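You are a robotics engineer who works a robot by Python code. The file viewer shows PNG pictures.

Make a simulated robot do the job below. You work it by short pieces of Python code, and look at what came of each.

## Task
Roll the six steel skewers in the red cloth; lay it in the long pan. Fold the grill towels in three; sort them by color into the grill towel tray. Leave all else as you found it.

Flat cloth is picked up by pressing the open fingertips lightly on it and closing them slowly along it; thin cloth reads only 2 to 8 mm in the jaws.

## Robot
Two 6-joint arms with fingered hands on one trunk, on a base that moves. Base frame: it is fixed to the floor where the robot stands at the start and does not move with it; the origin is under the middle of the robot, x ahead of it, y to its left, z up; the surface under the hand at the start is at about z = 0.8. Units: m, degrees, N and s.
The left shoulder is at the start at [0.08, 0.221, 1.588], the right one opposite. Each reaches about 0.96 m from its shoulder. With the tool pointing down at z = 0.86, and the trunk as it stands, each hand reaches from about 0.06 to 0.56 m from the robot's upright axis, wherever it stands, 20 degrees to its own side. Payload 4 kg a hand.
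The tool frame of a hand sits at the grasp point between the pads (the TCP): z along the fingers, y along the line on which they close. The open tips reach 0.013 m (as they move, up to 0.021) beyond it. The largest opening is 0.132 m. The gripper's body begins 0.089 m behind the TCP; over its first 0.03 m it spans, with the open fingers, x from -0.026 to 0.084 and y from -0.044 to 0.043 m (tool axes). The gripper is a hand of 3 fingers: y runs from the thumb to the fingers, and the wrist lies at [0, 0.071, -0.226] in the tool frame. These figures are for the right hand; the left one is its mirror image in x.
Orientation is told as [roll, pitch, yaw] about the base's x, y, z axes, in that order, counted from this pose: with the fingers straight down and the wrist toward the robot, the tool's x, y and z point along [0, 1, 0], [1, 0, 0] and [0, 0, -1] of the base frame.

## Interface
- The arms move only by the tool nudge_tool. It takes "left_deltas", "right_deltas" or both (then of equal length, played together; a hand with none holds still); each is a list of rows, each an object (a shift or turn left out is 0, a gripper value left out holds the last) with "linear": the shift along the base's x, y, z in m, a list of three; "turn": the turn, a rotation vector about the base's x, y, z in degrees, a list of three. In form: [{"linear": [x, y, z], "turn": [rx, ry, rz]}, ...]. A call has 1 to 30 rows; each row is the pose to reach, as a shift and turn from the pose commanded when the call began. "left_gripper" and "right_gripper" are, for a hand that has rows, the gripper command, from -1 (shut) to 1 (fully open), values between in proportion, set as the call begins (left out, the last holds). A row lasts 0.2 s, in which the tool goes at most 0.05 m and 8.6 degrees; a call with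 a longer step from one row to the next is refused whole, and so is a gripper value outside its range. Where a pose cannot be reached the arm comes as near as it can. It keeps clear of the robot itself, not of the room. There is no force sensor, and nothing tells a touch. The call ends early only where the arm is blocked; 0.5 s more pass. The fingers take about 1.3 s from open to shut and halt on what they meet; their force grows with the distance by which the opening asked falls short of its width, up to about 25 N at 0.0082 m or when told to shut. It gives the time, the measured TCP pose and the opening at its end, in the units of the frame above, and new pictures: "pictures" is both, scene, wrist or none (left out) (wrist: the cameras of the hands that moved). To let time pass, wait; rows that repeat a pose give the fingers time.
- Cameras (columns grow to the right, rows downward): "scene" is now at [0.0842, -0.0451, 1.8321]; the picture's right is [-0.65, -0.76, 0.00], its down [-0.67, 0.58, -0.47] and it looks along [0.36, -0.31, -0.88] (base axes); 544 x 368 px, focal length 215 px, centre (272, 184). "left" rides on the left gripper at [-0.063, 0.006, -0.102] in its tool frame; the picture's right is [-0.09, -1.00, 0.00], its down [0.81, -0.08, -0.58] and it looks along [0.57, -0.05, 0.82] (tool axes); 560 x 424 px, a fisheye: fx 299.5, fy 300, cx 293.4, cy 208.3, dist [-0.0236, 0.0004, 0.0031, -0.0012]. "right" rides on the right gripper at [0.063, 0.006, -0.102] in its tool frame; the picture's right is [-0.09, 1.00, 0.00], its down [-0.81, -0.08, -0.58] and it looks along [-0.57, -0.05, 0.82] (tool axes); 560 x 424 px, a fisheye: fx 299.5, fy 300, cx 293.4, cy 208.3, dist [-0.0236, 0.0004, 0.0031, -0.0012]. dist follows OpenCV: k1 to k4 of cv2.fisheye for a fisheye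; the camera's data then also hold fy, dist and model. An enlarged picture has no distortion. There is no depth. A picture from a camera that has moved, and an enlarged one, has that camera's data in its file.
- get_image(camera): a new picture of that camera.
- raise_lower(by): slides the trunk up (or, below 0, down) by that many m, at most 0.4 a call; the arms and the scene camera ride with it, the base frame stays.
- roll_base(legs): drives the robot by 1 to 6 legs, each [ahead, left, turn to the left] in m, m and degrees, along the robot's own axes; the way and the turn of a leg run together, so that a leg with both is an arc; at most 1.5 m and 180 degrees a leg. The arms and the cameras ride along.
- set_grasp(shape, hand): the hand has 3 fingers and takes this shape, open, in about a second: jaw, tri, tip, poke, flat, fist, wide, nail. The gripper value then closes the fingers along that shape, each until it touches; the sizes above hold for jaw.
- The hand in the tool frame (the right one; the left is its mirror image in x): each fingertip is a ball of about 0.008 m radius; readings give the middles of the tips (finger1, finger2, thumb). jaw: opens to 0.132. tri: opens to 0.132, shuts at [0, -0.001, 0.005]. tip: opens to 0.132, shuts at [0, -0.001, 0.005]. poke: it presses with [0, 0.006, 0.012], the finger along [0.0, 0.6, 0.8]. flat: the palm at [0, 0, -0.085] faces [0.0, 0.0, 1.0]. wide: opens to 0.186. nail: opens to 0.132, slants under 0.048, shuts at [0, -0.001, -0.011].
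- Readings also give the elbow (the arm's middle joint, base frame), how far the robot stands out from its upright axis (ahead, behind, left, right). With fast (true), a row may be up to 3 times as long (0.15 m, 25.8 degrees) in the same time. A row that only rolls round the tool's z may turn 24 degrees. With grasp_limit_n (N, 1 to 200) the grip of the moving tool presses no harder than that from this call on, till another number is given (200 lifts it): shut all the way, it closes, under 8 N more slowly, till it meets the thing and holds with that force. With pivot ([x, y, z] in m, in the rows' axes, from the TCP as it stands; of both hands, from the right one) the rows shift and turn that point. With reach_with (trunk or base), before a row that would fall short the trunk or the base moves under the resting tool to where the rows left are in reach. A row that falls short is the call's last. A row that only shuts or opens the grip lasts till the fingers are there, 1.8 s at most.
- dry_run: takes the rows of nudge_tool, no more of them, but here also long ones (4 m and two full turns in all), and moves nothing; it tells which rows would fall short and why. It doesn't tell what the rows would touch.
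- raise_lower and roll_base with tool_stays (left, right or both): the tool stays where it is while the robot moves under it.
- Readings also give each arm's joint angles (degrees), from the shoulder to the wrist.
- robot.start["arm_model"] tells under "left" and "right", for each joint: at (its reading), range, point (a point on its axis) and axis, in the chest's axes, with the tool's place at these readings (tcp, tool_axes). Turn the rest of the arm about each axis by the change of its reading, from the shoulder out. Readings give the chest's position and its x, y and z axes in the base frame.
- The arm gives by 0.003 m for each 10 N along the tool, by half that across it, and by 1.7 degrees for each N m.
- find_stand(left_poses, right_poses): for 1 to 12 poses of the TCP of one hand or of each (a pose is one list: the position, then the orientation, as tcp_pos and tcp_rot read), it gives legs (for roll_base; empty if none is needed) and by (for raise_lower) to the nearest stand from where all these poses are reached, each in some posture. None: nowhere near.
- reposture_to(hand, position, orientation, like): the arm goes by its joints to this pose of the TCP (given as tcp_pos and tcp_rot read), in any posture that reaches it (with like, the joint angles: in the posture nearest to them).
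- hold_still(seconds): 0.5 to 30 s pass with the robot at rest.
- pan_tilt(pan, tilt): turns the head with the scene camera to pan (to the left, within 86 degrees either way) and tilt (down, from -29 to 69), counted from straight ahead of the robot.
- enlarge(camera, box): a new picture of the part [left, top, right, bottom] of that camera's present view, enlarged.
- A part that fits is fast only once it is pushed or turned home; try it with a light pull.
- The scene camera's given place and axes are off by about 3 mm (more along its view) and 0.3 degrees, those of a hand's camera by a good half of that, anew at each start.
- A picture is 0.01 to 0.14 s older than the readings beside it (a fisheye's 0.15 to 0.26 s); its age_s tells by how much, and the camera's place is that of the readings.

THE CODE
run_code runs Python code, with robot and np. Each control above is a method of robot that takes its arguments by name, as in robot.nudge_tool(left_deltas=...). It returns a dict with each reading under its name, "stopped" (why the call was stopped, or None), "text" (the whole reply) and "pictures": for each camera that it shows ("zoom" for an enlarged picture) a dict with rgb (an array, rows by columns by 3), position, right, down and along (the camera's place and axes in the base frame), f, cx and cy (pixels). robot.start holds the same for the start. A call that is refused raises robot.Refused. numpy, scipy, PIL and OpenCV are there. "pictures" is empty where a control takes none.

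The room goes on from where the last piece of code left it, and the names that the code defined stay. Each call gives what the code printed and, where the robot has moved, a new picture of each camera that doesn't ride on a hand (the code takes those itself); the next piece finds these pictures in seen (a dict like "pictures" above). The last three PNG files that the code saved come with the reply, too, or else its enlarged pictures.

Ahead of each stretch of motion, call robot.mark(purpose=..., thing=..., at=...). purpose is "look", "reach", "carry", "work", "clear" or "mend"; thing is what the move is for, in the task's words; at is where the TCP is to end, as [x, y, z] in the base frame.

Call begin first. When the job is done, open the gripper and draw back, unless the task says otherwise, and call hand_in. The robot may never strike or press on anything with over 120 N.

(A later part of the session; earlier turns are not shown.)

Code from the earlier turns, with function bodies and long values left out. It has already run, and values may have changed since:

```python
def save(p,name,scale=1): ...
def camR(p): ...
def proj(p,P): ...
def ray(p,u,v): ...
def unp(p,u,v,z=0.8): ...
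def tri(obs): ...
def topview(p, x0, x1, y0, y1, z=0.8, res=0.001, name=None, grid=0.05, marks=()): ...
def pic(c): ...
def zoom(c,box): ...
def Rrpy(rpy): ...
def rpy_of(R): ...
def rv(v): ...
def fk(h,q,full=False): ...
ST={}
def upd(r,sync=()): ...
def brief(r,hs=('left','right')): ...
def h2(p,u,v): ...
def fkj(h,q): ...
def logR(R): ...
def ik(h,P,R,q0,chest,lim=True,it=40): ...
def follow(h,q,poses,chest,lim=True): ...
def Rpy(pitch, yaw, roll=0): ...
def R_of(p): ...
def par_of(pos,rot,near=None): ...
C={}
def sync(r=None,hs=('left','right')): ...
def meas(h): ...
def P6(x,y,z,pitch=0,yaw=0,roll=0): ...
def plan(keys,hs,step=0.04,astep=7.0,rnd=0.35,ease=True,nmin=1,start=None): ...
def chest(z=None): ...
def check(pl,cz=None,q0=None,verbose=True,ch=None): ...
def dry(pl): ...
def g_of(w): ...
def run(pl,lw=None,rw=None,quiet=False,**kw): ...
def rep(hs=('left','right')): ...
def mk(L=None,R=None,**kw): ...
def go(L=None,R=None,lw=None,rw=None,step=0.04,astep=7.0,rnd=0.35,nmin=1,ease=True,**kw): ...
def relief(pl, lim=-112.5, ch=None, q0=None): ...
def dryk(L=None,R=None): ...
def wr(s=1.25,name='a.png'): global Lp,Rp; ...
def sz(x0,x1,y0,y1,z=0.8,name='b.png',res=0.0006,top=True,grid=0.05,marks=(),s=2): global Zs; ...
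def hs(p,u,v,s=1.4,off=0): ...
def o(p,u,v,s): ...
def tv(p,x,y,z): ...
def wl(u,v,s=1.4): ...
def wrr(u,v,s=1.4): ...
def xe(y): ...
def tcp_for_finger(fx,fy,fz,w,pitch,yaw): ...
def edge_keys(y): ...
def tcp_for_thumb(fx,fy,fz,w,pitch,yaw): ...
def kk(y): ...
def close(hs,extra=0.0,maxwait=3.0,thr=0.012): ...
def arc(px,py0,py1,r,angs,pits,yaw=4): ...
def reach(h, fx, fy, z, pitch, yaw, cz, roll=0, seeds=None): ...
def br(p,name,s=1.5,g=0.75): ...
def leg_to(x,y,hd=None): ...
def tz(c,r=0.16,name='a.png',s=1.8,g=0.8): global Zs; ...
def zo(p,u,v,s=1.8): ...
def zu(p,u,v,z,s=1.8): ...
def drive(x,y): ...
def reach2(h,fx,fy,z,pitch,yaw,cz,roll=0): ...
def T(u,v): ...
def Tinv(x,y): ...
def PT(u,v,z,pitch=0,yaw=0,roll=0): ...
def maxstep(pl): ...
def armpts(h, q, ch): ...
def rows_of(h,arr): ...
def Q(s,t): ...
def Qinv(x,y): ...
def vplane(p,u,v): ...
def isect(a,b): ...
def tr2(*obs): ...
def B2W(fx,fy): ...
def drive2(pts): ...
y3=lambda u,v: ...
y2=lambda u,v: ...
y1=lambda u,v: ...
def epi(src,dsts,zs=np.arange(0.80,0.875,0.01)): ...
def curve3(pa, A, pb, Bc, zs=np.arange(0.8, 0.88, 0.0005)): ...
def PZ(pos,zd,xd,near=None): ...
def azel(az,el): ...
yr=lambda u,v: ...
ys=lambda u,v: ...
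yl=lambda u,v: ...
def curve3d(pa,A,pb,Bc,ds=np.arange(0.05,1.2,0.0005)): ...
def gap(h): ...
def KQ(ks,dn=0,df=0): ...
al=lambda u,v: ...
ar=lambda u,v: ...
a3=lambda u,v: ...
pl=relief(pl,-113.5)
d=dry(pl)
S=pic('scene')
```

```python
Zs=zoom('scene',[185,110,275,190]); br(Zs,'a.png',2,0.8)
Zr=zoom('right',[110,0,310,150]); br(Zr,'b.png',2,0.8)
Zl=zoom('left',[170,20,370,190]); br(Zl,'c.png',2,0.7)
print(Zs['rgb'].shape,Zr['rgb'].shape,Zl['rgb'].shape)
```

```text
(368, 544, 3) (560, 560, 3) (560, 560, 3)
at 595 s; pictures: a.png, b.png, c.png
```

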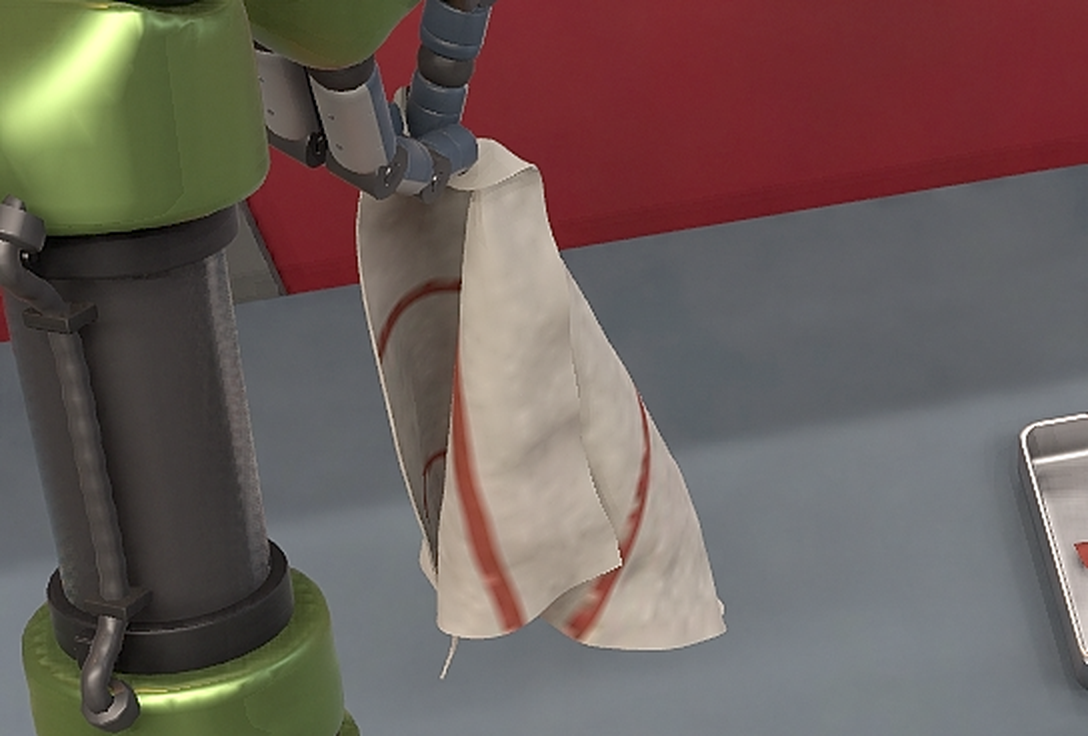

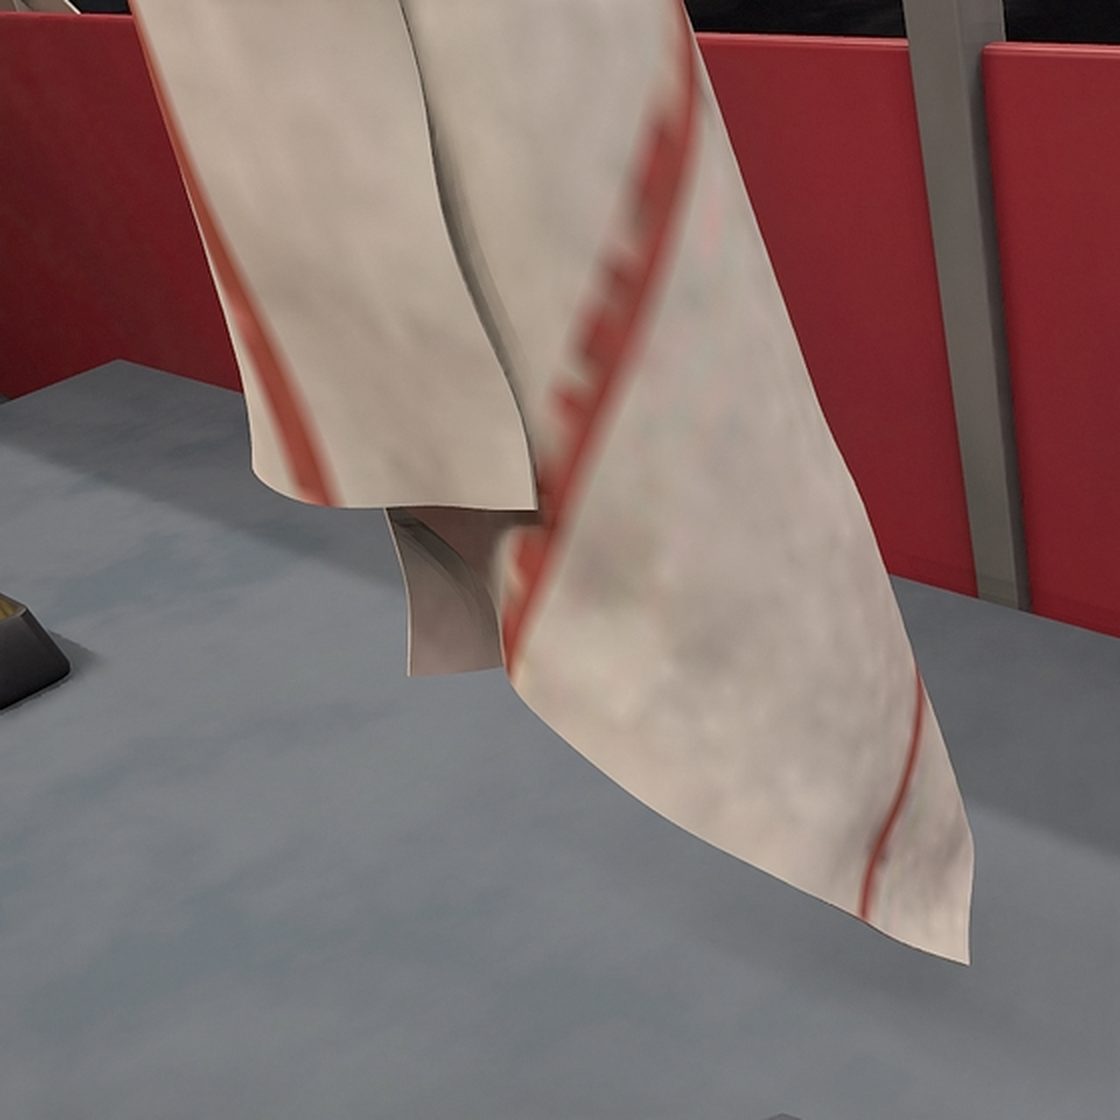

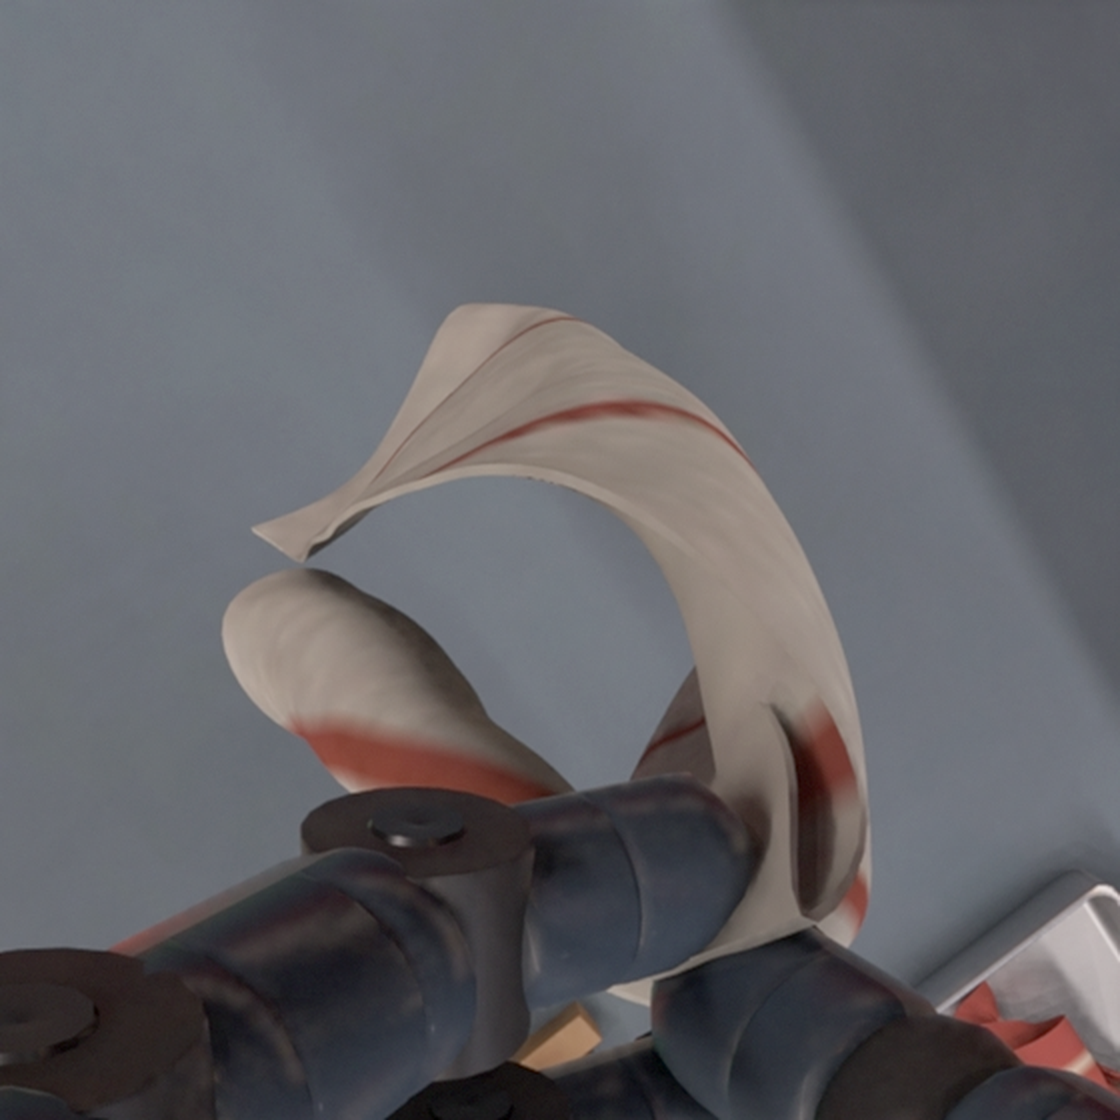

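```python
a=lambda u,v: zo(Zs,u,v,2); b=lambda u,v: zo(Zr,u,v,2); c=lambda u,v: zo(Zl,u,v,2)
print('c2',tr2(a(621,566),b(536,509)))
print('stripe1 flap',tr2(a(515,630),b(335,506)))
print('stripe1 sheet',tr2(a(578,640),b(513,682)))
print('c3',tr2(a(725,630),b(969,964)))
print('c4',tr2(a(443,678),b(409,676),c(252,529)))
print('short edge')
curve3d(b,[(536,509),(530,450),(512,385),(470,290),(440,190),(428,100),(400,0)],a,[(621,566),(612,535),(592,470),(580,410),(574,330),(570,280),(556,245),(545,200)])
print('bottom edge')
curve3d(b,[(536,509),(480,508),(420,505),(335,506),(290,495),(255,470)],a,[(621,566),(590,580),(560,598),(540,617),(515,630),(480,638),(450,636),(438,628)])
print('sheet stripe')
curve3d(b,[(513,670),(535,580),(570,480),(610,380),(650,280),(680,180),(692,80)],a,[(578,638),(600,600),(622,555),(638,505),(646,460),(646,420),(641,395)])
```

```text
c2 (array([ 0.574, -0.716,  1.022]), array([2.7, 5.5]))
stripe1 flap (array([ 0.555, -0.667,  1.022]), array([1.9, 3.6]))
stripe1 sheet (array([ 0.566, -0.69 ,  0.982]), array([3.3, 5.8]))
c3 (array([ 0.631, -0.76 ,  0.86 ]), array([3.9, 6. ]))
c4 (array([ 0.573, -0.623,  0.965]), array([5.6, 3.9, 8.3]))
short edge
(536, 509) [ 0.5721 -0.7155  1.0207] 5.4
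(530, 450) [ 0.5754 -0.7169  1.031 ] 0.1
(512, 385) [ 0.5772 -0.7169  1.042 ] 0.2
(470, 290) [ 0.5763 -0.7167  1.0578] 0.2
(440, 190) [ 0.5789 -0.7158  1.0718] 0.3
(428, 100) [ 0.5838 -0.7155  1.0828] 0.3
(400, 0) [ 0.5855 -0.7157  1.0947] 0.3
bottom edge
(536, 509) [ 0.5771 -0.7079  1.0177] 0.2
(480, 508) [ 0.5724 -0.6938  1.0176] 0.2
(420, 505) [ 0.565  -0.6827  1.0195] 0.1
(335, 506) [ 0.5604 -0.654   1.0169] 0.0
(290, 495) [ 0.5528 -0.6517  1.0217] 4.8
(255, 470) [ 0.548  -0.6525  1.0287] 5.4
sheet stripe
(513, 670) [ 0.5646 -0.6895  0.983 ] 4.9
(535, 580) [ 0.5721 -0.7037  1.0038] 0.2
(570, 480) [ 0.5811 -0.7186  1.0234] 0.2
(610, 380) [ 0.5919 -0.7297  1.0396] 0.4
(650, 280) [ 0.6035 -0.7374  1.0535] 0.3
(680, 180) [ 0.6145 -0.7416  1.0662] 0.2
(692, 80) [ 0.6226 -0.743   1.0785] 2.3
at 595 s; pictures: none, as the robot has not moved
```

```python
for uv in [(450,283),(300,305),(600,255),(545,398),(575,525),(565,312),(578,365),(196,427)]:
    print(uv,zu(S,*uv,0.8,2))
Lk=[P6(0.715,-0.53,1.245,-22,135),P6(0.69,-0.545,1.19,-22,135),P6(0.505,-0.655,1.105,-18,135)]
vp=PZ([0.41,-0.83,0.96],azel(45,-20),[0,0,1],near=C['right']); print(vp)
Rk=[C['right']+(vp-C['right'])*f for f in (0.35,0.5,1)]
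pl=mk(L=Lk,R=Rk,step=0.025); check(pl); print(maxstep(pl)); print(dry(pl))
for az in (10,35,60):
    for el in (-15,-30):
        g=PZ([0.49,-0.67,0.875],azel(az,el),[0,0,1],near=vp); p2=mk(R=[vp,g]); print(az,el,g.round(1)); check(p2)
```

```text
(450, 283) [ 0.9321 -0.6781  0.8   ]
(300, 305) [ 0.9646 -0.2721  0.8   ]
(600, 255) [ 0.9191 -1.1169  0.8   ]
(545, 398) [ 0.5223 -0.8419  0.8   ]
(575, 525) [ 0.2246 -0.8257  0.8   ]
(565, 312) [ 0.7522 -0.9608  0.8   ]
(578, 365) [ 0.5879 -0.946   0.8   ]
(196, 427) [ 0.6661 -0.0352  0.8   ]
[  0.41    -0.83     0.96   -41.6411 -18.8817  62.7637]
left n 20 bad [] min [-18.  -5.   0. 109.  11. -98. 139.] max [  4.  29.   0. 132.  28. -74. 158.] maxstep 3.0
right n 20 bad [] min [  19.  -18.    0.   97.   71. -111.   -3.] max [  30.  -13.    0.  104.   74. -105.    9.] maxstep 1.0
(np.float64(1.1), np.float64(0.025))
every row is in reach
left fingertips at the last pose, as now bent (base frame): [[0.511, -0.643, 1.103], [0.498, -0.663, 1.1], [0.509, -0.658, 1.105]]
right fingertips at the last pose, as now bent (base frame): [[0.437, -0.843, 0.971], [0.431, -0.849, 0.948], [0.393, -0.806, 0.96]]
10 -15 [  0.5  -0.7   0.9 -72.  -55.7  32.9]
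right n 10 bad [] min [ -41.  -22.    0.   70.   71. -110.  -47.] max [ 29.  -9.   0. 104. 142. -21.   7.] maxstep 28.0
10 -30 [  0.5  -0.7   0.9 -58.5 -70.6  16.7]
right n 10 bad [] min [ -39.  -21.    0.   82.   71. -110.    0.] max [ 29. -11.   0. 104.  74. -18.  30.] maxstep 16.0
35 -15 [  0.5  -0.7   0.9 -52.3 -20.3  65. ]
right n 9 bad [] min [ -21.  -18.    0.   67.   71. -110.  -17.] max [ 29.  -6.   0. 103.  95. -57.   7.] maxstep 10.0
35 -30 [  0.5  -0.7   0.9 -45.2 -35.5  44.8]
right n 9 bad [] min [ -22.  -18.    0.   79.   71. -110.   -0.] max [ 29.  -7.   0. 103.  75. -57.  13.] maxstep 10.0
60 -15 [  0.5  -0.7   0.9 -28.9  -8.5  72.8]
right n 9 bad [] min [ -10.  -17.    0.   51.   71. -110.  -21.] max [ 29.   8.   0. 103.  78. -88.   7.] maxstep 12.0
60 -30 [  0.5  -0.7   0.9 -25.7 -16.1  56.3]
right n 9 bad [] min [ -13.  -17.    0.   66.   67. -110.   -2.] max [ 29.   4.   0. 103.  73. -87.   7.] maxstep 8.0
at 595 s; pictures: scene
```

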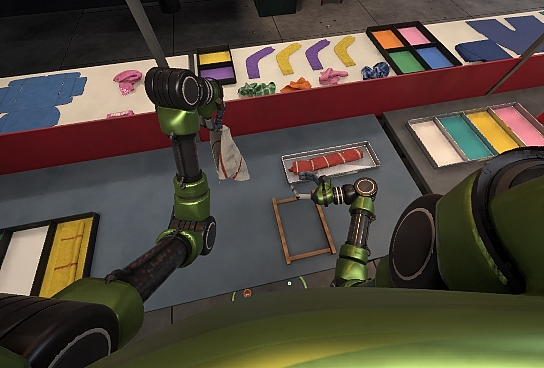

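```python
Lk=[P6(0.745,-0.535,1.245,-24,135),P6(0.725,-0.55,1.19,-24,135),P6(0.53,-0.66,1.11,-18,135)]
vp=PZ([0.43,-0.83,0.96],azel(48,-20),[0,0,1],near=C['right'])
Rk=[C['right']+(vp-C['right'])*f for f in (0.35,0.5,1)]
pl=mk(L=Lk,R=Rk,step=0.022); check(pl); print(maxstep(pl)); d=dry(pl); assert 'short' not in d
robot.mark(purpose='work',thing='white grill towel: lean it so that its second corner hangs free',at=[0.53,-0.66,1.11])
run(pl)
print(gap('left'))
wr(1.4,'a.png')
S=pic('scene'); uv=proj(S,[[0.56,-0.64,0.98]])[0]; Zs=zoom('scene',[uv[0]-65,uv[1]-50,uv[0]+65,uv[1]+45]); br(Zs,'b.png',2,0.8)
```

```text
left n 24 bad [] min [-17.  -1.   0. 104.  11. -98. 137.] max [  4.  31.   0. 128.  28. -74. 158.] maxstep 3.0
right n 24 bad [] min [  18.  -14.    0.   94.   71. -111.   -3.] max [  30.  -13.    0.  104.   74. -107.    9.] maxstep 1.0
(np.float64(1.0), np.float64(0.021))
t600.0 left [  0.5304  -0.6606   1.1101 -17.8195 135.0297   0.1431] err mm [ 0.4 -0.6  0.1] w 0.0002 tipz [0.0055, 0.0043, 0.0036] chest 1.5068
t600.0 right [  0.4316  -0.8286   0.961  -38.8994 -16.9829  64.0641] err mm [1.6 1.4 1. ] w 0.0399 tipz [0.0048, 0.0052, 0.0038] chest 1.5068
0.0044
at 601 s; pictures: scene, a.png, b.png
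```

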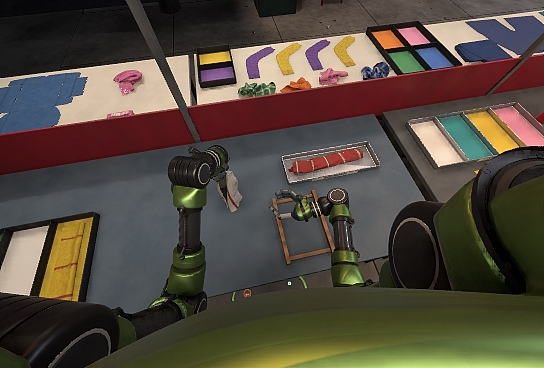

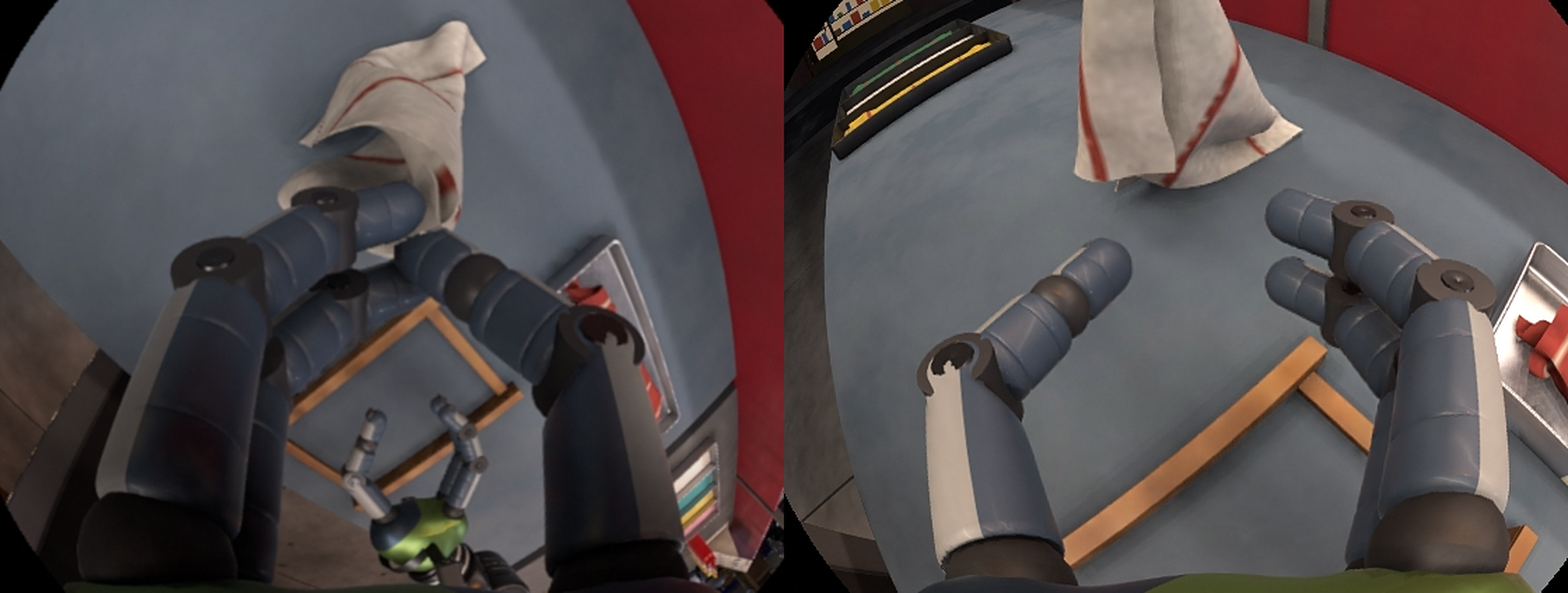

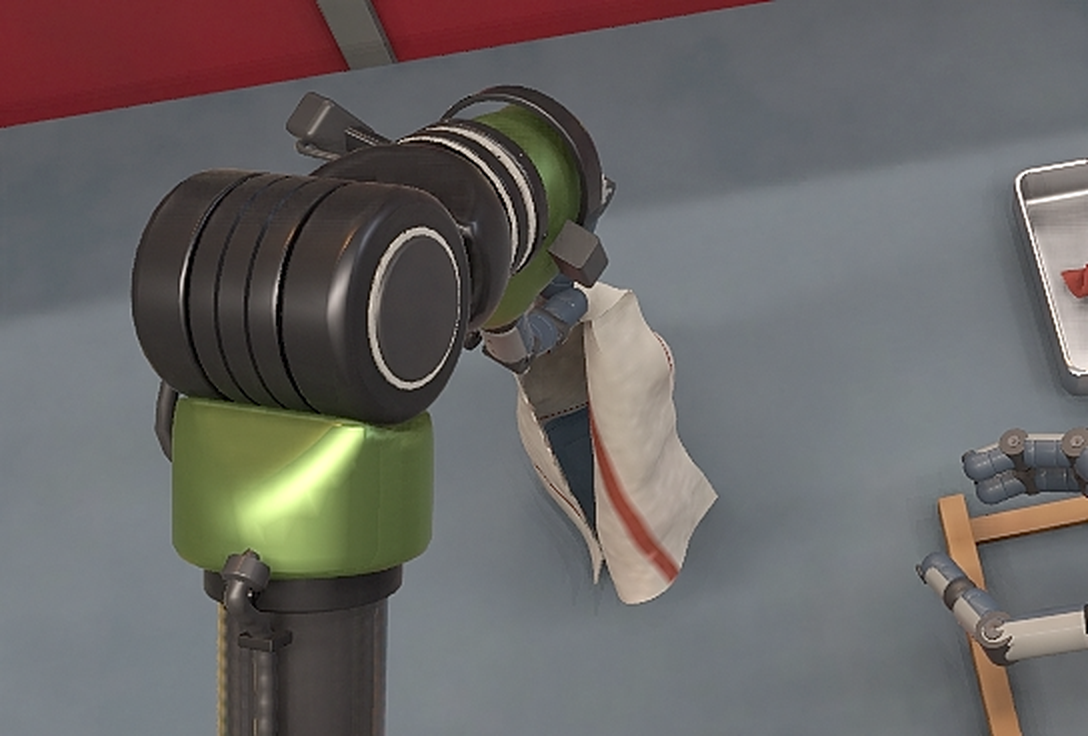

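```python
Zr=zoom('right',[190,0,390,170]); br(Zr,'b.png',2,0.8)
Zl=zoom('left',[170,0,370,200]); br(Zl,'c.png',2,0.7)
```

```text
at 603 s; pictures: b.png, c.png
```

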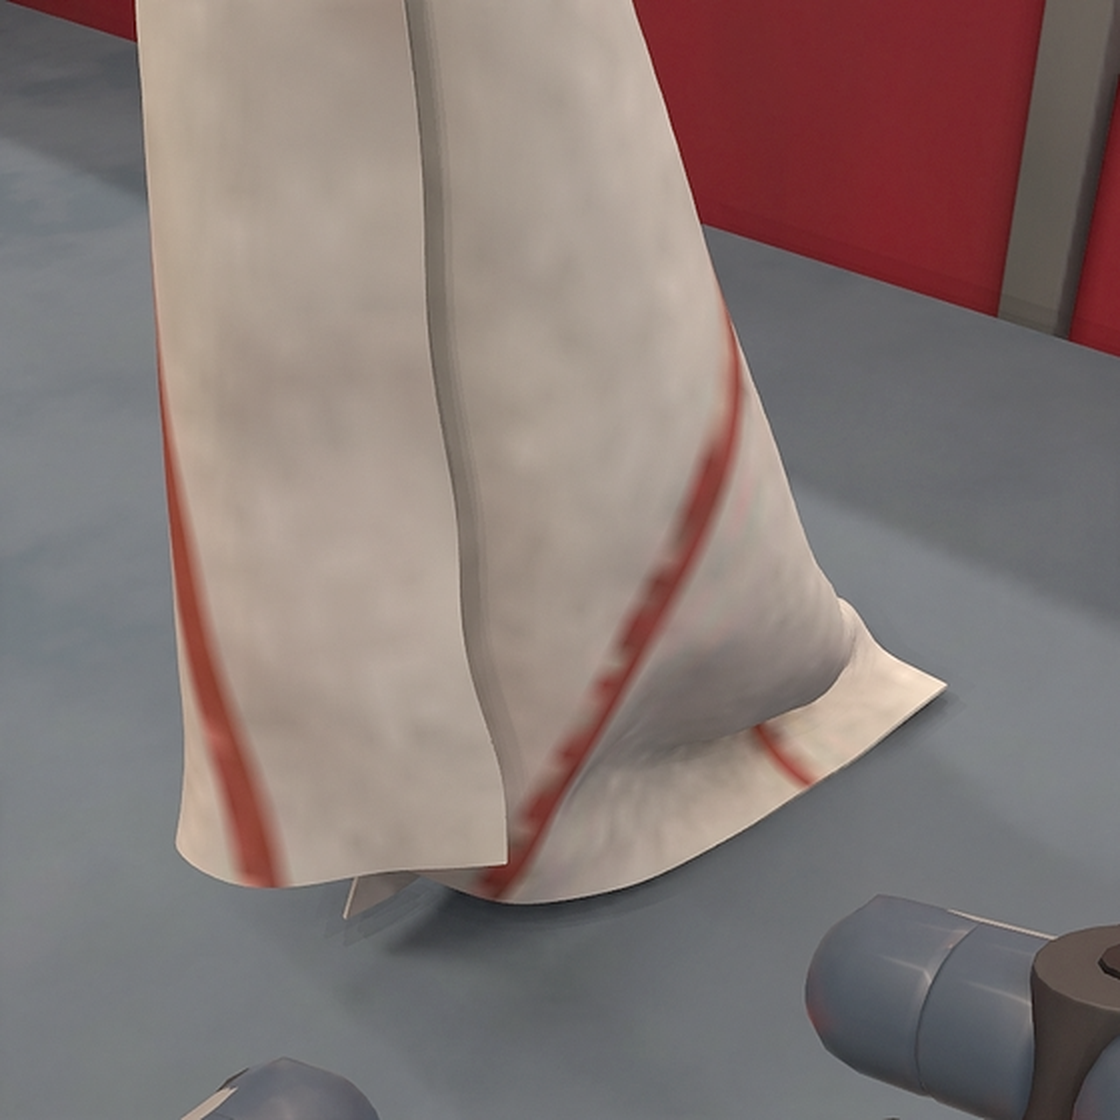

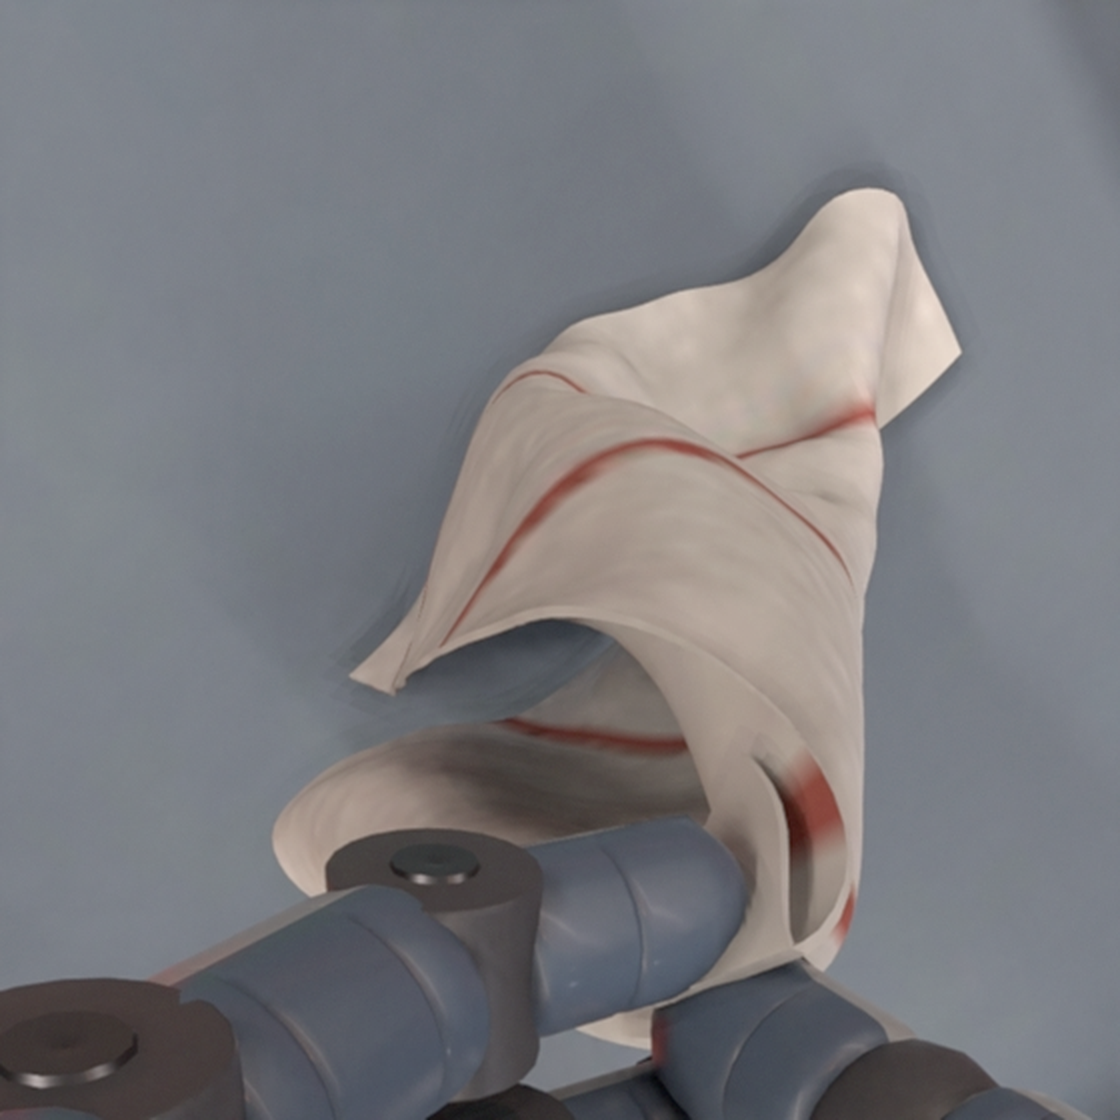

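```python
a=lambda u,v: zo(Zs,u,v,2); b=lambda u,v: zo(Zr,u,v,2); c=lambda u,v: zo(Zl,u,v,2)
print('c2',tr2(a(717,496),b(507,863)))
print('stripe1 flap',tr2(a(674,578),b(264,887)))
print('c3',tr2(c(961,352),b(947,685)))
print('c4',tr2(a(596,584),b(345,918),c(350,677)))
print('short edge')
E=curve3d(b,[(507,863),(500,770),(470,660),(458,540),(440,420),(426,300),(422,150),(405,0)],a,[(717,496),(706,475),(690,458),(678,435),(671,400),(671,375),(662,345),(645,322),(635,295)])
print('sheet stripe')
curve3d(c,[(505,721),(560,735),(620,743),(685,745)],b,[(495,895),(530,835),(570,770),(620,680),(670,580),(715,480),(735,380)])
print('sheet edge')
curve3d(c,[(505,720),(540,705),(580,675),(612,640)],b,[(420,875),(470,895),(520,903),(600,893),(660,873),(740,828),(810,785)])
```

```text
c2 (array([ 0.521, -0.708,  0.877]), array([ 4.3, 11.9]))
stripe1 flap (array([ 0.479, -0.675,  0.878]), array([2.9, 7.8]))
c3 (array([ 0.722, -0.677,  0.801]), array([0.8, 0.6]))
c4 (array([ 0.519, -0.623,  0.809]), array([2.7, 1.5, 4.8]))
short edge
(507, 863) [ 0.5169 -0.7067  0.8749] 8.7
(500, 770) [ 0.5171 -0.7092  0.8989] 0.1
(470, 660) [ 0.5156 -0.7076  0.9223] 0.1
(458, 540) [ 0.5218 -0.7013  0.9394] 0.2
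(440, 420) [ 0.5237 -0.6991  0.9576] 0.0
(426, 300) [ 0.525  -0.6988  0.9743] 0.2
(422, 150) [ 0.528  -0.6995  0.9922] 0.2
(405, 0) [ 0.5275 -0.7014  1.0085] 0.2
sheet stripe
(505, 721) [ 0.5433 -0.6582  0.8204] 3.9
(560, 735) [ 0.552  -0.6692  0.8408] 0.2
(620, 743) [ 0.562  -0.6786  0.8623] 0.5
(685, 745) [ 0.573  -0.6866  0.8839] 0.6
sheet edge
(505, 720) [ 0.5435 -0.6581  0.8199] 0.2
(540, 705) [ 0.5545 -0.6628  0.8143] 0.2
(580, 675) [ 0.5702 -0.6656  0.8075] 0.5
(612, 640) [ 0.5853 -0.6657  0.8014] 0.4
at 603 s; pictures: none, as the robot has not moved
```

```python
print(robot.start['arm_model']['right'])
print(ST['right_joint angles'],ST['left_joint angles'])
def tryp(h,g,cz=None,seeds=None):
    best=None
    for q0 in (seeds or [ST[h+'_joint angles']]):
        q=np.array(q0,float)
        for f in np.linspace(0.1,1,10):
            p=C[h]+(g-C[h])*f
            q,e=ik(h,p[:3],R_of(p),q,chest(cz))
        if best is None or e<best[1]: best=(q,e)
    return best
for cz in (None,1.6,1.42):
  for az in (70,85,100,115,130):
    for el in (-5,-20,-35):
        g=PZ([0.505,-0.695,0.90],azel(az,el),[0,0,1],near=C['right']); q,e=tryp('right',g,cz); print(cz,az,el,q.round(),round(e,4))
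```

```text
{'at': [36.76, 8.65, 0.0, 75.29, -25.16, -115.26, -41.24], 'range': [[-107.0, 107.0], [-66.0, 124.0], [0.0, 0.0], [2.0, 147.0], [-164.0, 164.0], [-115.0, 115.0], [-172.0, 172.0]], 'point': [[0.0752, -0.2185, 0.1043], [0.0755, -0.2186, 0.0007], [0.0894, -0.2289, -0.1105], [0.1518, -0.2753, -0.3641], [0.2359, -0.3381, -0.413], [0.4213, -0.4766, -0.4369], [0.3767, -0.4768, -0.4909]], 'axis': [[0.0028, -0.0014, -1.0], [-0.5985, -0.8012, -0.0006], [0.0, 0.0, 0.0], [-0.5985, -0.8012, -0.0006], [0.797, -0.5953, -0.1026], [-0.5069, -0.7514, 0.4224], [-0.6371, -0.0034, -0.7707]], 'slides': [False, False, False, False, False, False, False], 'tcp': [0.3522, -0.4774, -0.663], 'tool_axes': [[-0.0016, 1.0, -0.0031], [1.0, 0.0017, 0.0073], [0.0073, -0.0031, -1.0]]}
[18.2, -14.3, 0.0, 94.3, 70.6, -107.4, -2.8] [-17.9, -1.2, 0.0, 129.0, 10.9, -74.9, 153.8]
None 70 -5 [  -4.   25.    0.   22.   73. -102.  -43.] 0.0001
None 70 -20 [  -5.   13.    0.   53.   68. -101.  -16.] 0.0
None 70 -35 [  -9.   10.    0.   66.   59. -102.    3.] 0.0
None 85 -5 [  -4.   23.    0.   33.   64. -115.  -38.] 0.0355
None 85 -20 [  -6.   28.    0.   30.   57. -109.  -30.] 0.0
None 85 -35 [  -9.   20.    0.   52.   52. -111.   -9.] 0.0
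None 100 -5 [  -6.   28.    0.   30.   53. -115.  -44.] 0.0527
None 100 -20 [  -8.   30.    0.   31.   47. -115.  -35.] 0.0261
None 100 -35 [ -11.   34.    0.   29.   41. -113.  -26.] 0.0
None 115 -5 [  -9.   30.    0.   33.   44. -115.  -47.] 0.0741
None 115 -20 [ -11.   47.    0.    2.   32. -108.  -52.] 0.0511
None 115 -35 [ -13.   37.    0.   27.   30. -115.  -36.] 0.0223
None 130 -5 [ -12.   32.    0.   36.   32. -115.  -51.] 0.1008
None 130 -20 [ -14.   47.    0.    7.   23. -109.  -57.] 0.0835
None 130 -35 [ -17.   38.    0.   30.   19. -115.  -46.] 0.0386
1.6 70 -5 [ -4.  30.   0.   2.  70. -95. -56.] 0.0742
1.6 70 -20 [ -5.  21.   0.  27.  64. -94. -32.] 0.0311
1.6 70 -35 [ -9.  23.   0.  28.  58. -88. -19.] 0.0001
1.6 85 -5 [  -4.   22.    0.   27.   59. -109.  -45.] 0.0979
1.6 85 -20 [ -6.  33.   0.   9.  53. -98. -43.] 0.0658
1.6 85 -35 [ -9.  36.   0.   8.  47. -92. -31.] 0.0357
1.6 100 -5 [  -6.   37.    0.    2.   44. -106.  -58.] 0.1215
1.6 100 -20 [  -8.   25.    0.   33.   44. -112.  -37.] 0.0834
1.6 100 -35 [-11.  42.   0.   2.  35. -97. -38.] 0.0609
1.6 115 -5 [  -9.   37.    0.    9.   37. -108.  -57.] 0.1294
1.6 115 -20 [ -11.   30.    0.   27.   32. -115.  -47.] 0.1069
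1.6 115 -35 [ -14.   32.    0.   27.   27. -114.  -39.] 0.082
1.6 130 -5 [ -12.   43.    0.    2.   23. -105.  -66.] 0.1464
1.6 130 -20 [ -14.   30.    0.   33.   23. -115.  -51.] 0.1129
1.6 130 -35 [ -17.   34.    0.   27.   17. -115.  -48.] 0.0956
1.42 70 -5 [  -4.    9.    0.   64.   80. -108.  -16.] 0.0
1.42 70 -20 [  -5.    7.    0.   77.   72. -107.    1.] 0.0
1.42 70 -35 [  -9.    7.    0.   85.   63. -109.   17.] 0.0
1.42 85 -5 [  -4.   21.    0.   46.   71. -115.  -25.] 0.0246
1.42 85 -20 [  -6.   17.    0.   63.   66. -115.   -8.] 0.0244
1.42 85 -35 [  -9.   16.    0.   74.   59. -115.    7.] 0.0321
1.42 100 -5 [  -6.   31.    0.   33.   58. -115.  -36.] 0.0352
1.42 100 -20 [  -7.   29.    0.   45.   55. -115.  -22.] 0.0696
1.42 100 -35 [ -10.   25.    0.   61.   51. -115.   -7.] 0.0817
1.42 115 -5 [  -8.   34.    0.   34.   49. -115.  -41.] 0.0651
1.42 115 -20 [ -10.   48.    0.   12.   38. -115.  -44.] 0.0802
1.42 115 -35 [ -13.   36.    0.   44.   37. -115.  -25.] 0.1026
1.42 130 -5 [ -12.   50.    0.    7.   33. -115.  -60.] 0.1295
1.42 130 -20 [ -13.   52.    0.    9.   27. -115.  -53.] 0.1135
1.42 130 -35 [ -17.   47.    0.   22.   20. -115.  -44.] 0.0422
at 603 s; pictures: none, as the robot has not moved
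```

```python
Lk=[P6(0.51,-0.60,1.112,-16,107),P6(0.525,-0.535,1.115,-15,80)]
vp=PZ([0.47,-0.655,0.94],azel(78,-23),[0,0,1],near=C['right']); print(vp)
Rk=[C['right']+(vp-C['right'])*f for f in (0.45,1)]
pl=mk(L=Lk,R=Rk,step=0.02,astep=5); check(pl); print(maxstep(pl)); d=dry(pl); print(d); assert 'short' not in d
robot.mark(purpose='reach',thing='white grill towel: second corner',at=[0.47,-0.655,0.94])
run(pl)
upd(robot.hold_still(seconds=0.5))
print(gap('left'))
wr(1.4,'a.png')
S=pic('scene'); uv=proj(S,[[0.52,-0.55,0.95]])[0]; Zs=zoom('scene',[uv[0]-65,uv[1]-50,uv[0]+65,uv[1]+45]); br(Zs,'b.png',2,0.8)
```

```text
[  0.47    -0.655    0.94   -11.0335  -4.7477  66.5412]
left n 13 bad [(11, np.float64(0.008)), (12, np.float64(0.0161))] min [ -16.   -1.    0.  123.   14. -115.   98.] max [  7.   8.   0. 130.  46. -76. 150.] maxstep 6.0
right n 13 bad [] min [ -12.  -13.    0.   68.   67. -107.   -5.] max [  17.    9.    0.   93.   70. -106.   -1.] maxstep 4.0
(np.float64(4.6), np.float64(0.017))
left hand would fall short: row 12, 13 (row 12: joint 5 at its end (1 is at the shoulder); short by 0.004 m and 2.0 degrees; the last pose is in reach with the trunk moved by 0.05 m; with reach_with the robot looks for a place from which the rows are in reach)
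left fingertips at the last pose, as now bent (base frame): [[0.539, -0.533, 1.115], [0.515, -0.532, 1.11], [0.525, -0.539, 1.113]]
right fingertips at the last pose, as now bent (base frame): [[0.5, -0.651, 0.95], [0.498, -0.66, 0.928], [0.443, -0.645, 0.94]]
Traceback (most recent call last):
  File "code196", line 4, in <module>
    pl=mk(L=Lk,R=Rk,step=0.02,astep=5); check(pl); print(maxstep(pl)); d=dry(pl); print(d); assert 'short' not in d
                                                                                                   ^^^^^^^^^^^^^^^^
AssertionError
at 603 s; pictures: scene
```

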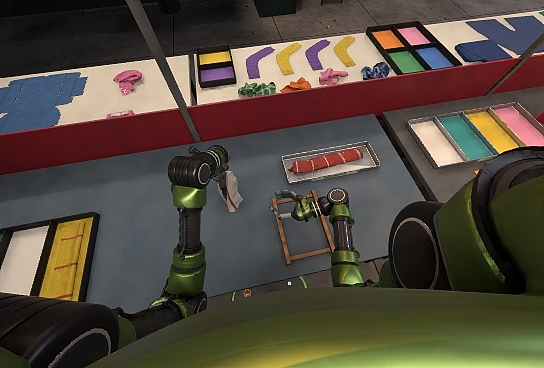

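```python
Lk=[P6(0.51,-0.60,1.112,-21,107),P6(0.525,-0.535,1.115,-26,80)]
pl=mk(L=Lk,R=Rk,step=0.02,astep=5); check(pl); print(maxstep(pl)); d=dry(pl); print(d); assert 'short' not in d
robot.mark(purpose='reach',thing='white grill towel: second corner',at=[0.47,-0.655,0.94])
run(pl)
upd(robot.hold_still(seconds=0.5))
print(gap('left'))
wr(1.4,'a.png')
S=pic('scene'); uv=proj(S,[[0.52,-0.55,0.95]])[0]; Zs=zoom('scene',[uv[0]-65,uv[1]-50,uv[0]+65,uv[1]+45]); br(Zs,'b.png',2,0.8)
```

```text
left n 13 bad [] min [ -17.   -3.    0.  129.   13. -109.   89.] max [  8.   1.   0. 132.  43. -75. 150.] maxstep 6.0
right n 13 bad [] min [ -12.  -13.    0.   68.   67. -107.   -5.] max [  17.    9.    0.   93.   70. -106.   -1.] maxstep 4.0
(np.float64(4.6), np.float64(0.017))
every row is in reach
left fingertips at the last pose, as now bent (base frame): [[0.539, -0.533, 1.118], [0.517, -0.532, 1.108], [0.526, -0.539, 1.113]]
right fingertips at the last pose, as now bent (base frame): [[0.5, -0.651, 0.95], [0.498, -0.66, 0.928], [0.443, -0.645, 0.94]]
t606.1 left [  0.5234  -0.5355   1.1159 -25.6024  80.1553   0.4686] err mm [-1.6 -0.5  0.9] w 0.0002 tipz [0.0037, 0.0028, 0.0028] chest 1.5077
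t606.1 right [  0.4696  -0.6549   0.9407 -11.2047  -4.5983  67.0381] err mm [-0.4  0.1  0.7] w 0.0399 tipz [0.0048, 0.0052, 0.0038] chest 1.5077
0.0026
at 608 s; pictures: scene, a.png, b.png
```

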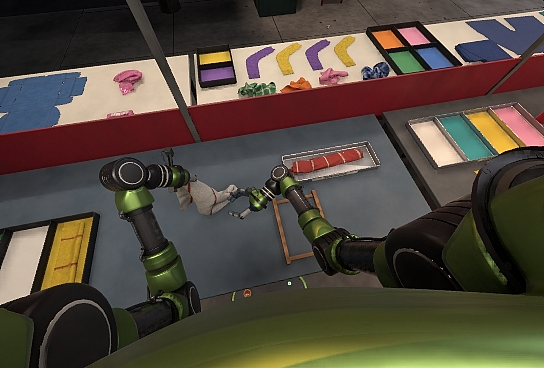

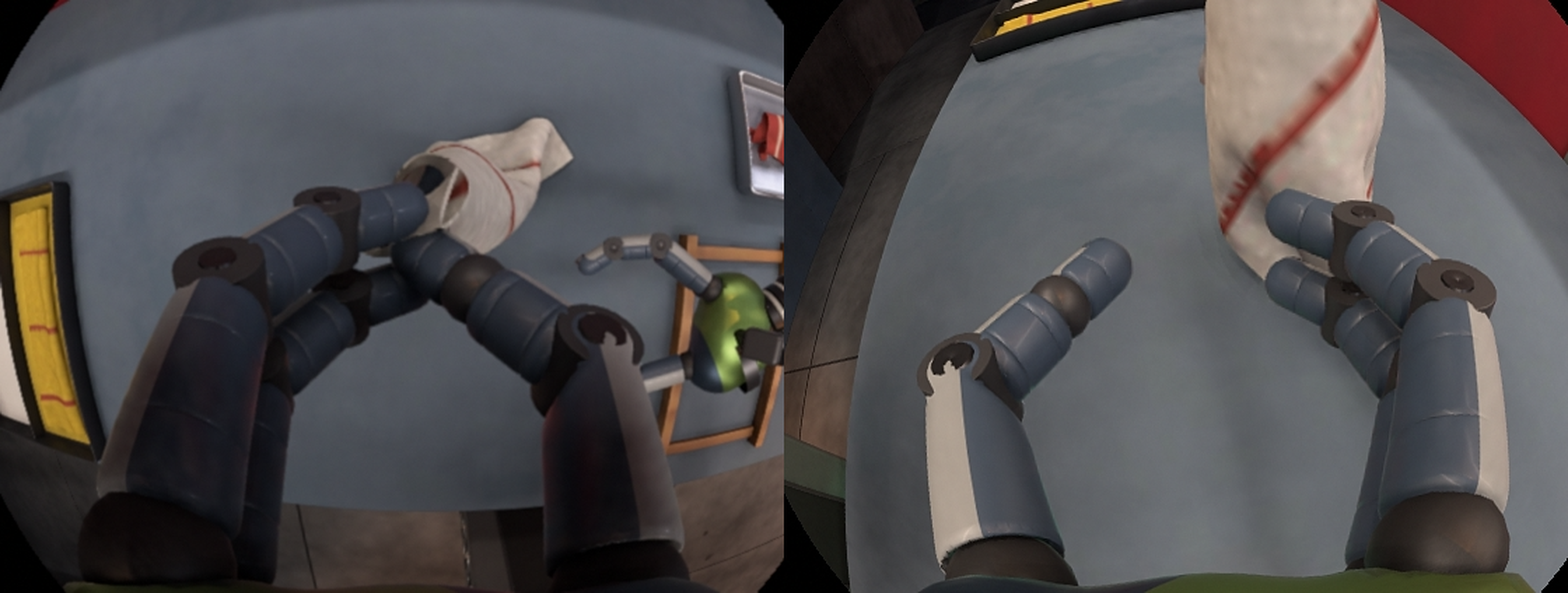

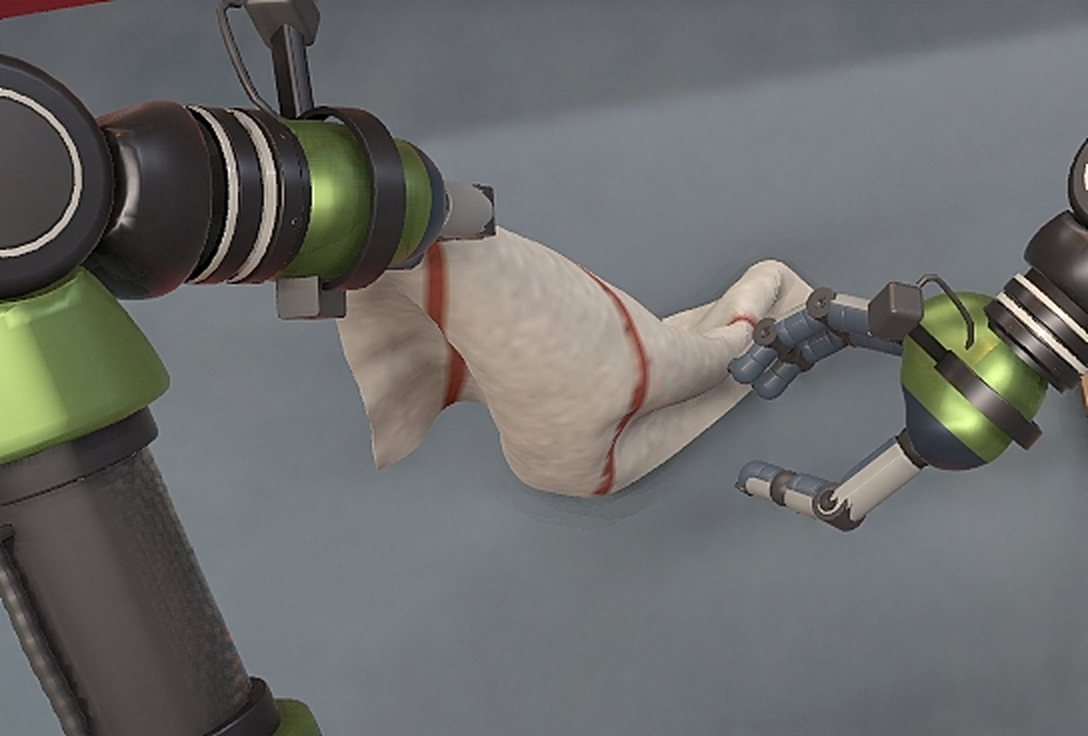

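```python
print(ST['left_fingertips'])
Zl=zoom('left',[230,60,430,220]); br(Zl,'c.png',2,0.7)
Zr=zoom('right',[240,0,440,200]); br(Zr,'a.png',1.6,0.8)
```

```text
[[-0.0123, 0.0039, 0.0037], [0.012, 0.0, 0.0028], [0.0006, -0.0026, 0.0028]]
at 608 s; pictures: c.png, a.png
```

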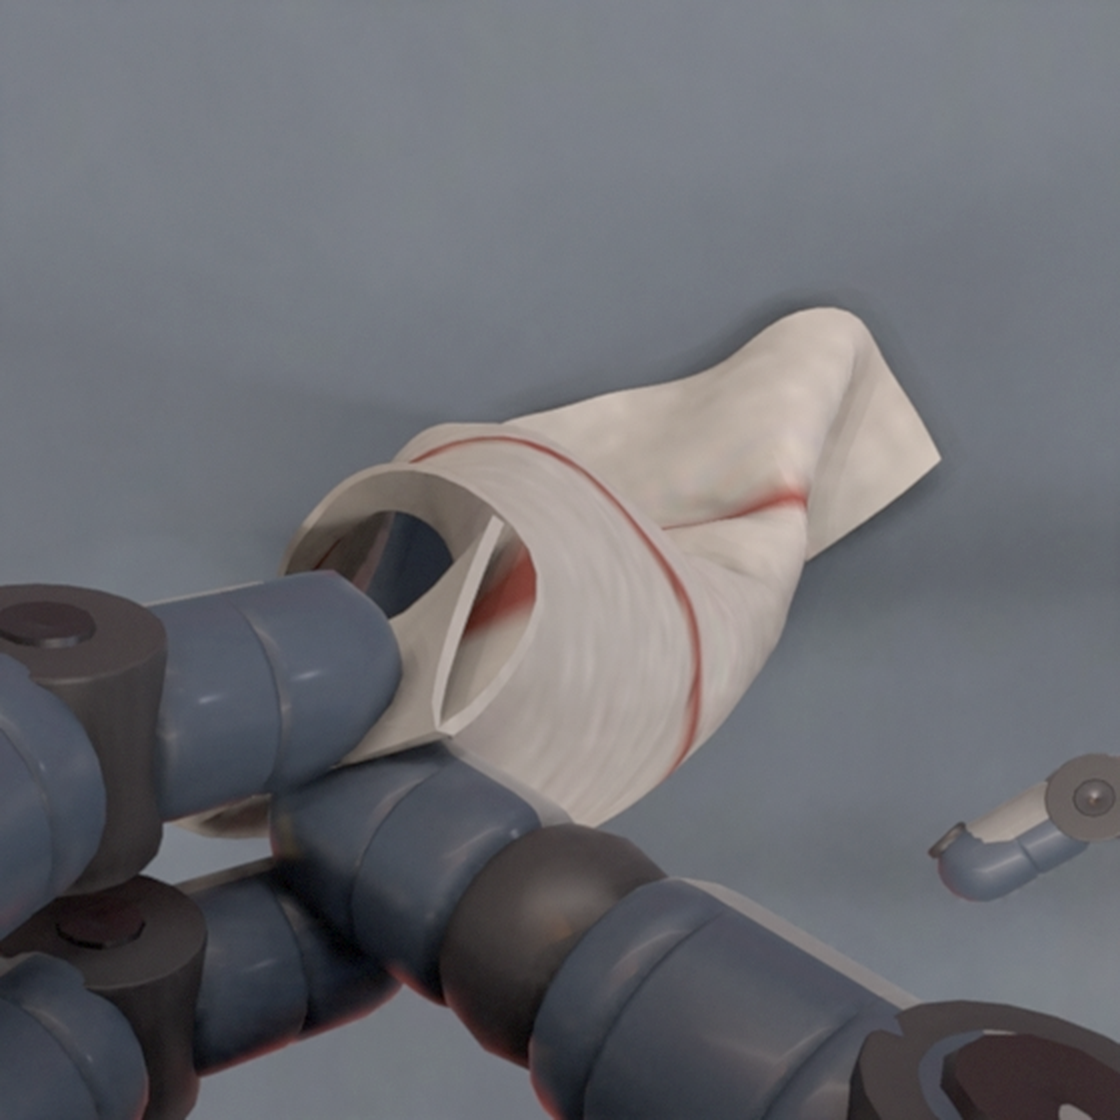

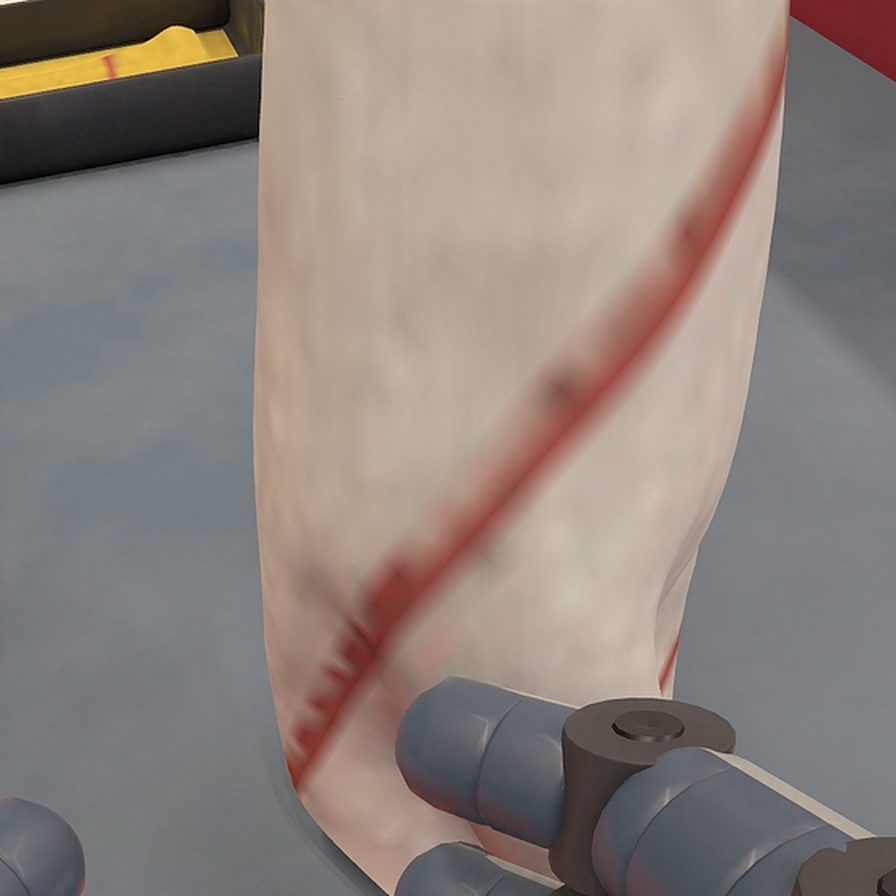

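```python
Zs=zoom('scene',[160,165,240,225]); br(Zs,'b.png',2,0.8)
Zl2=zoom('left',[210,130,310,210]); br(Zl2,'c.png',1.6,0.6)
Zr2=zoom('right',[260,10,350,100]); br(Zr2,'a.png',1.2,0.8)
```

```text
at 608 s; pictures: b.png, c.png, a.png
```

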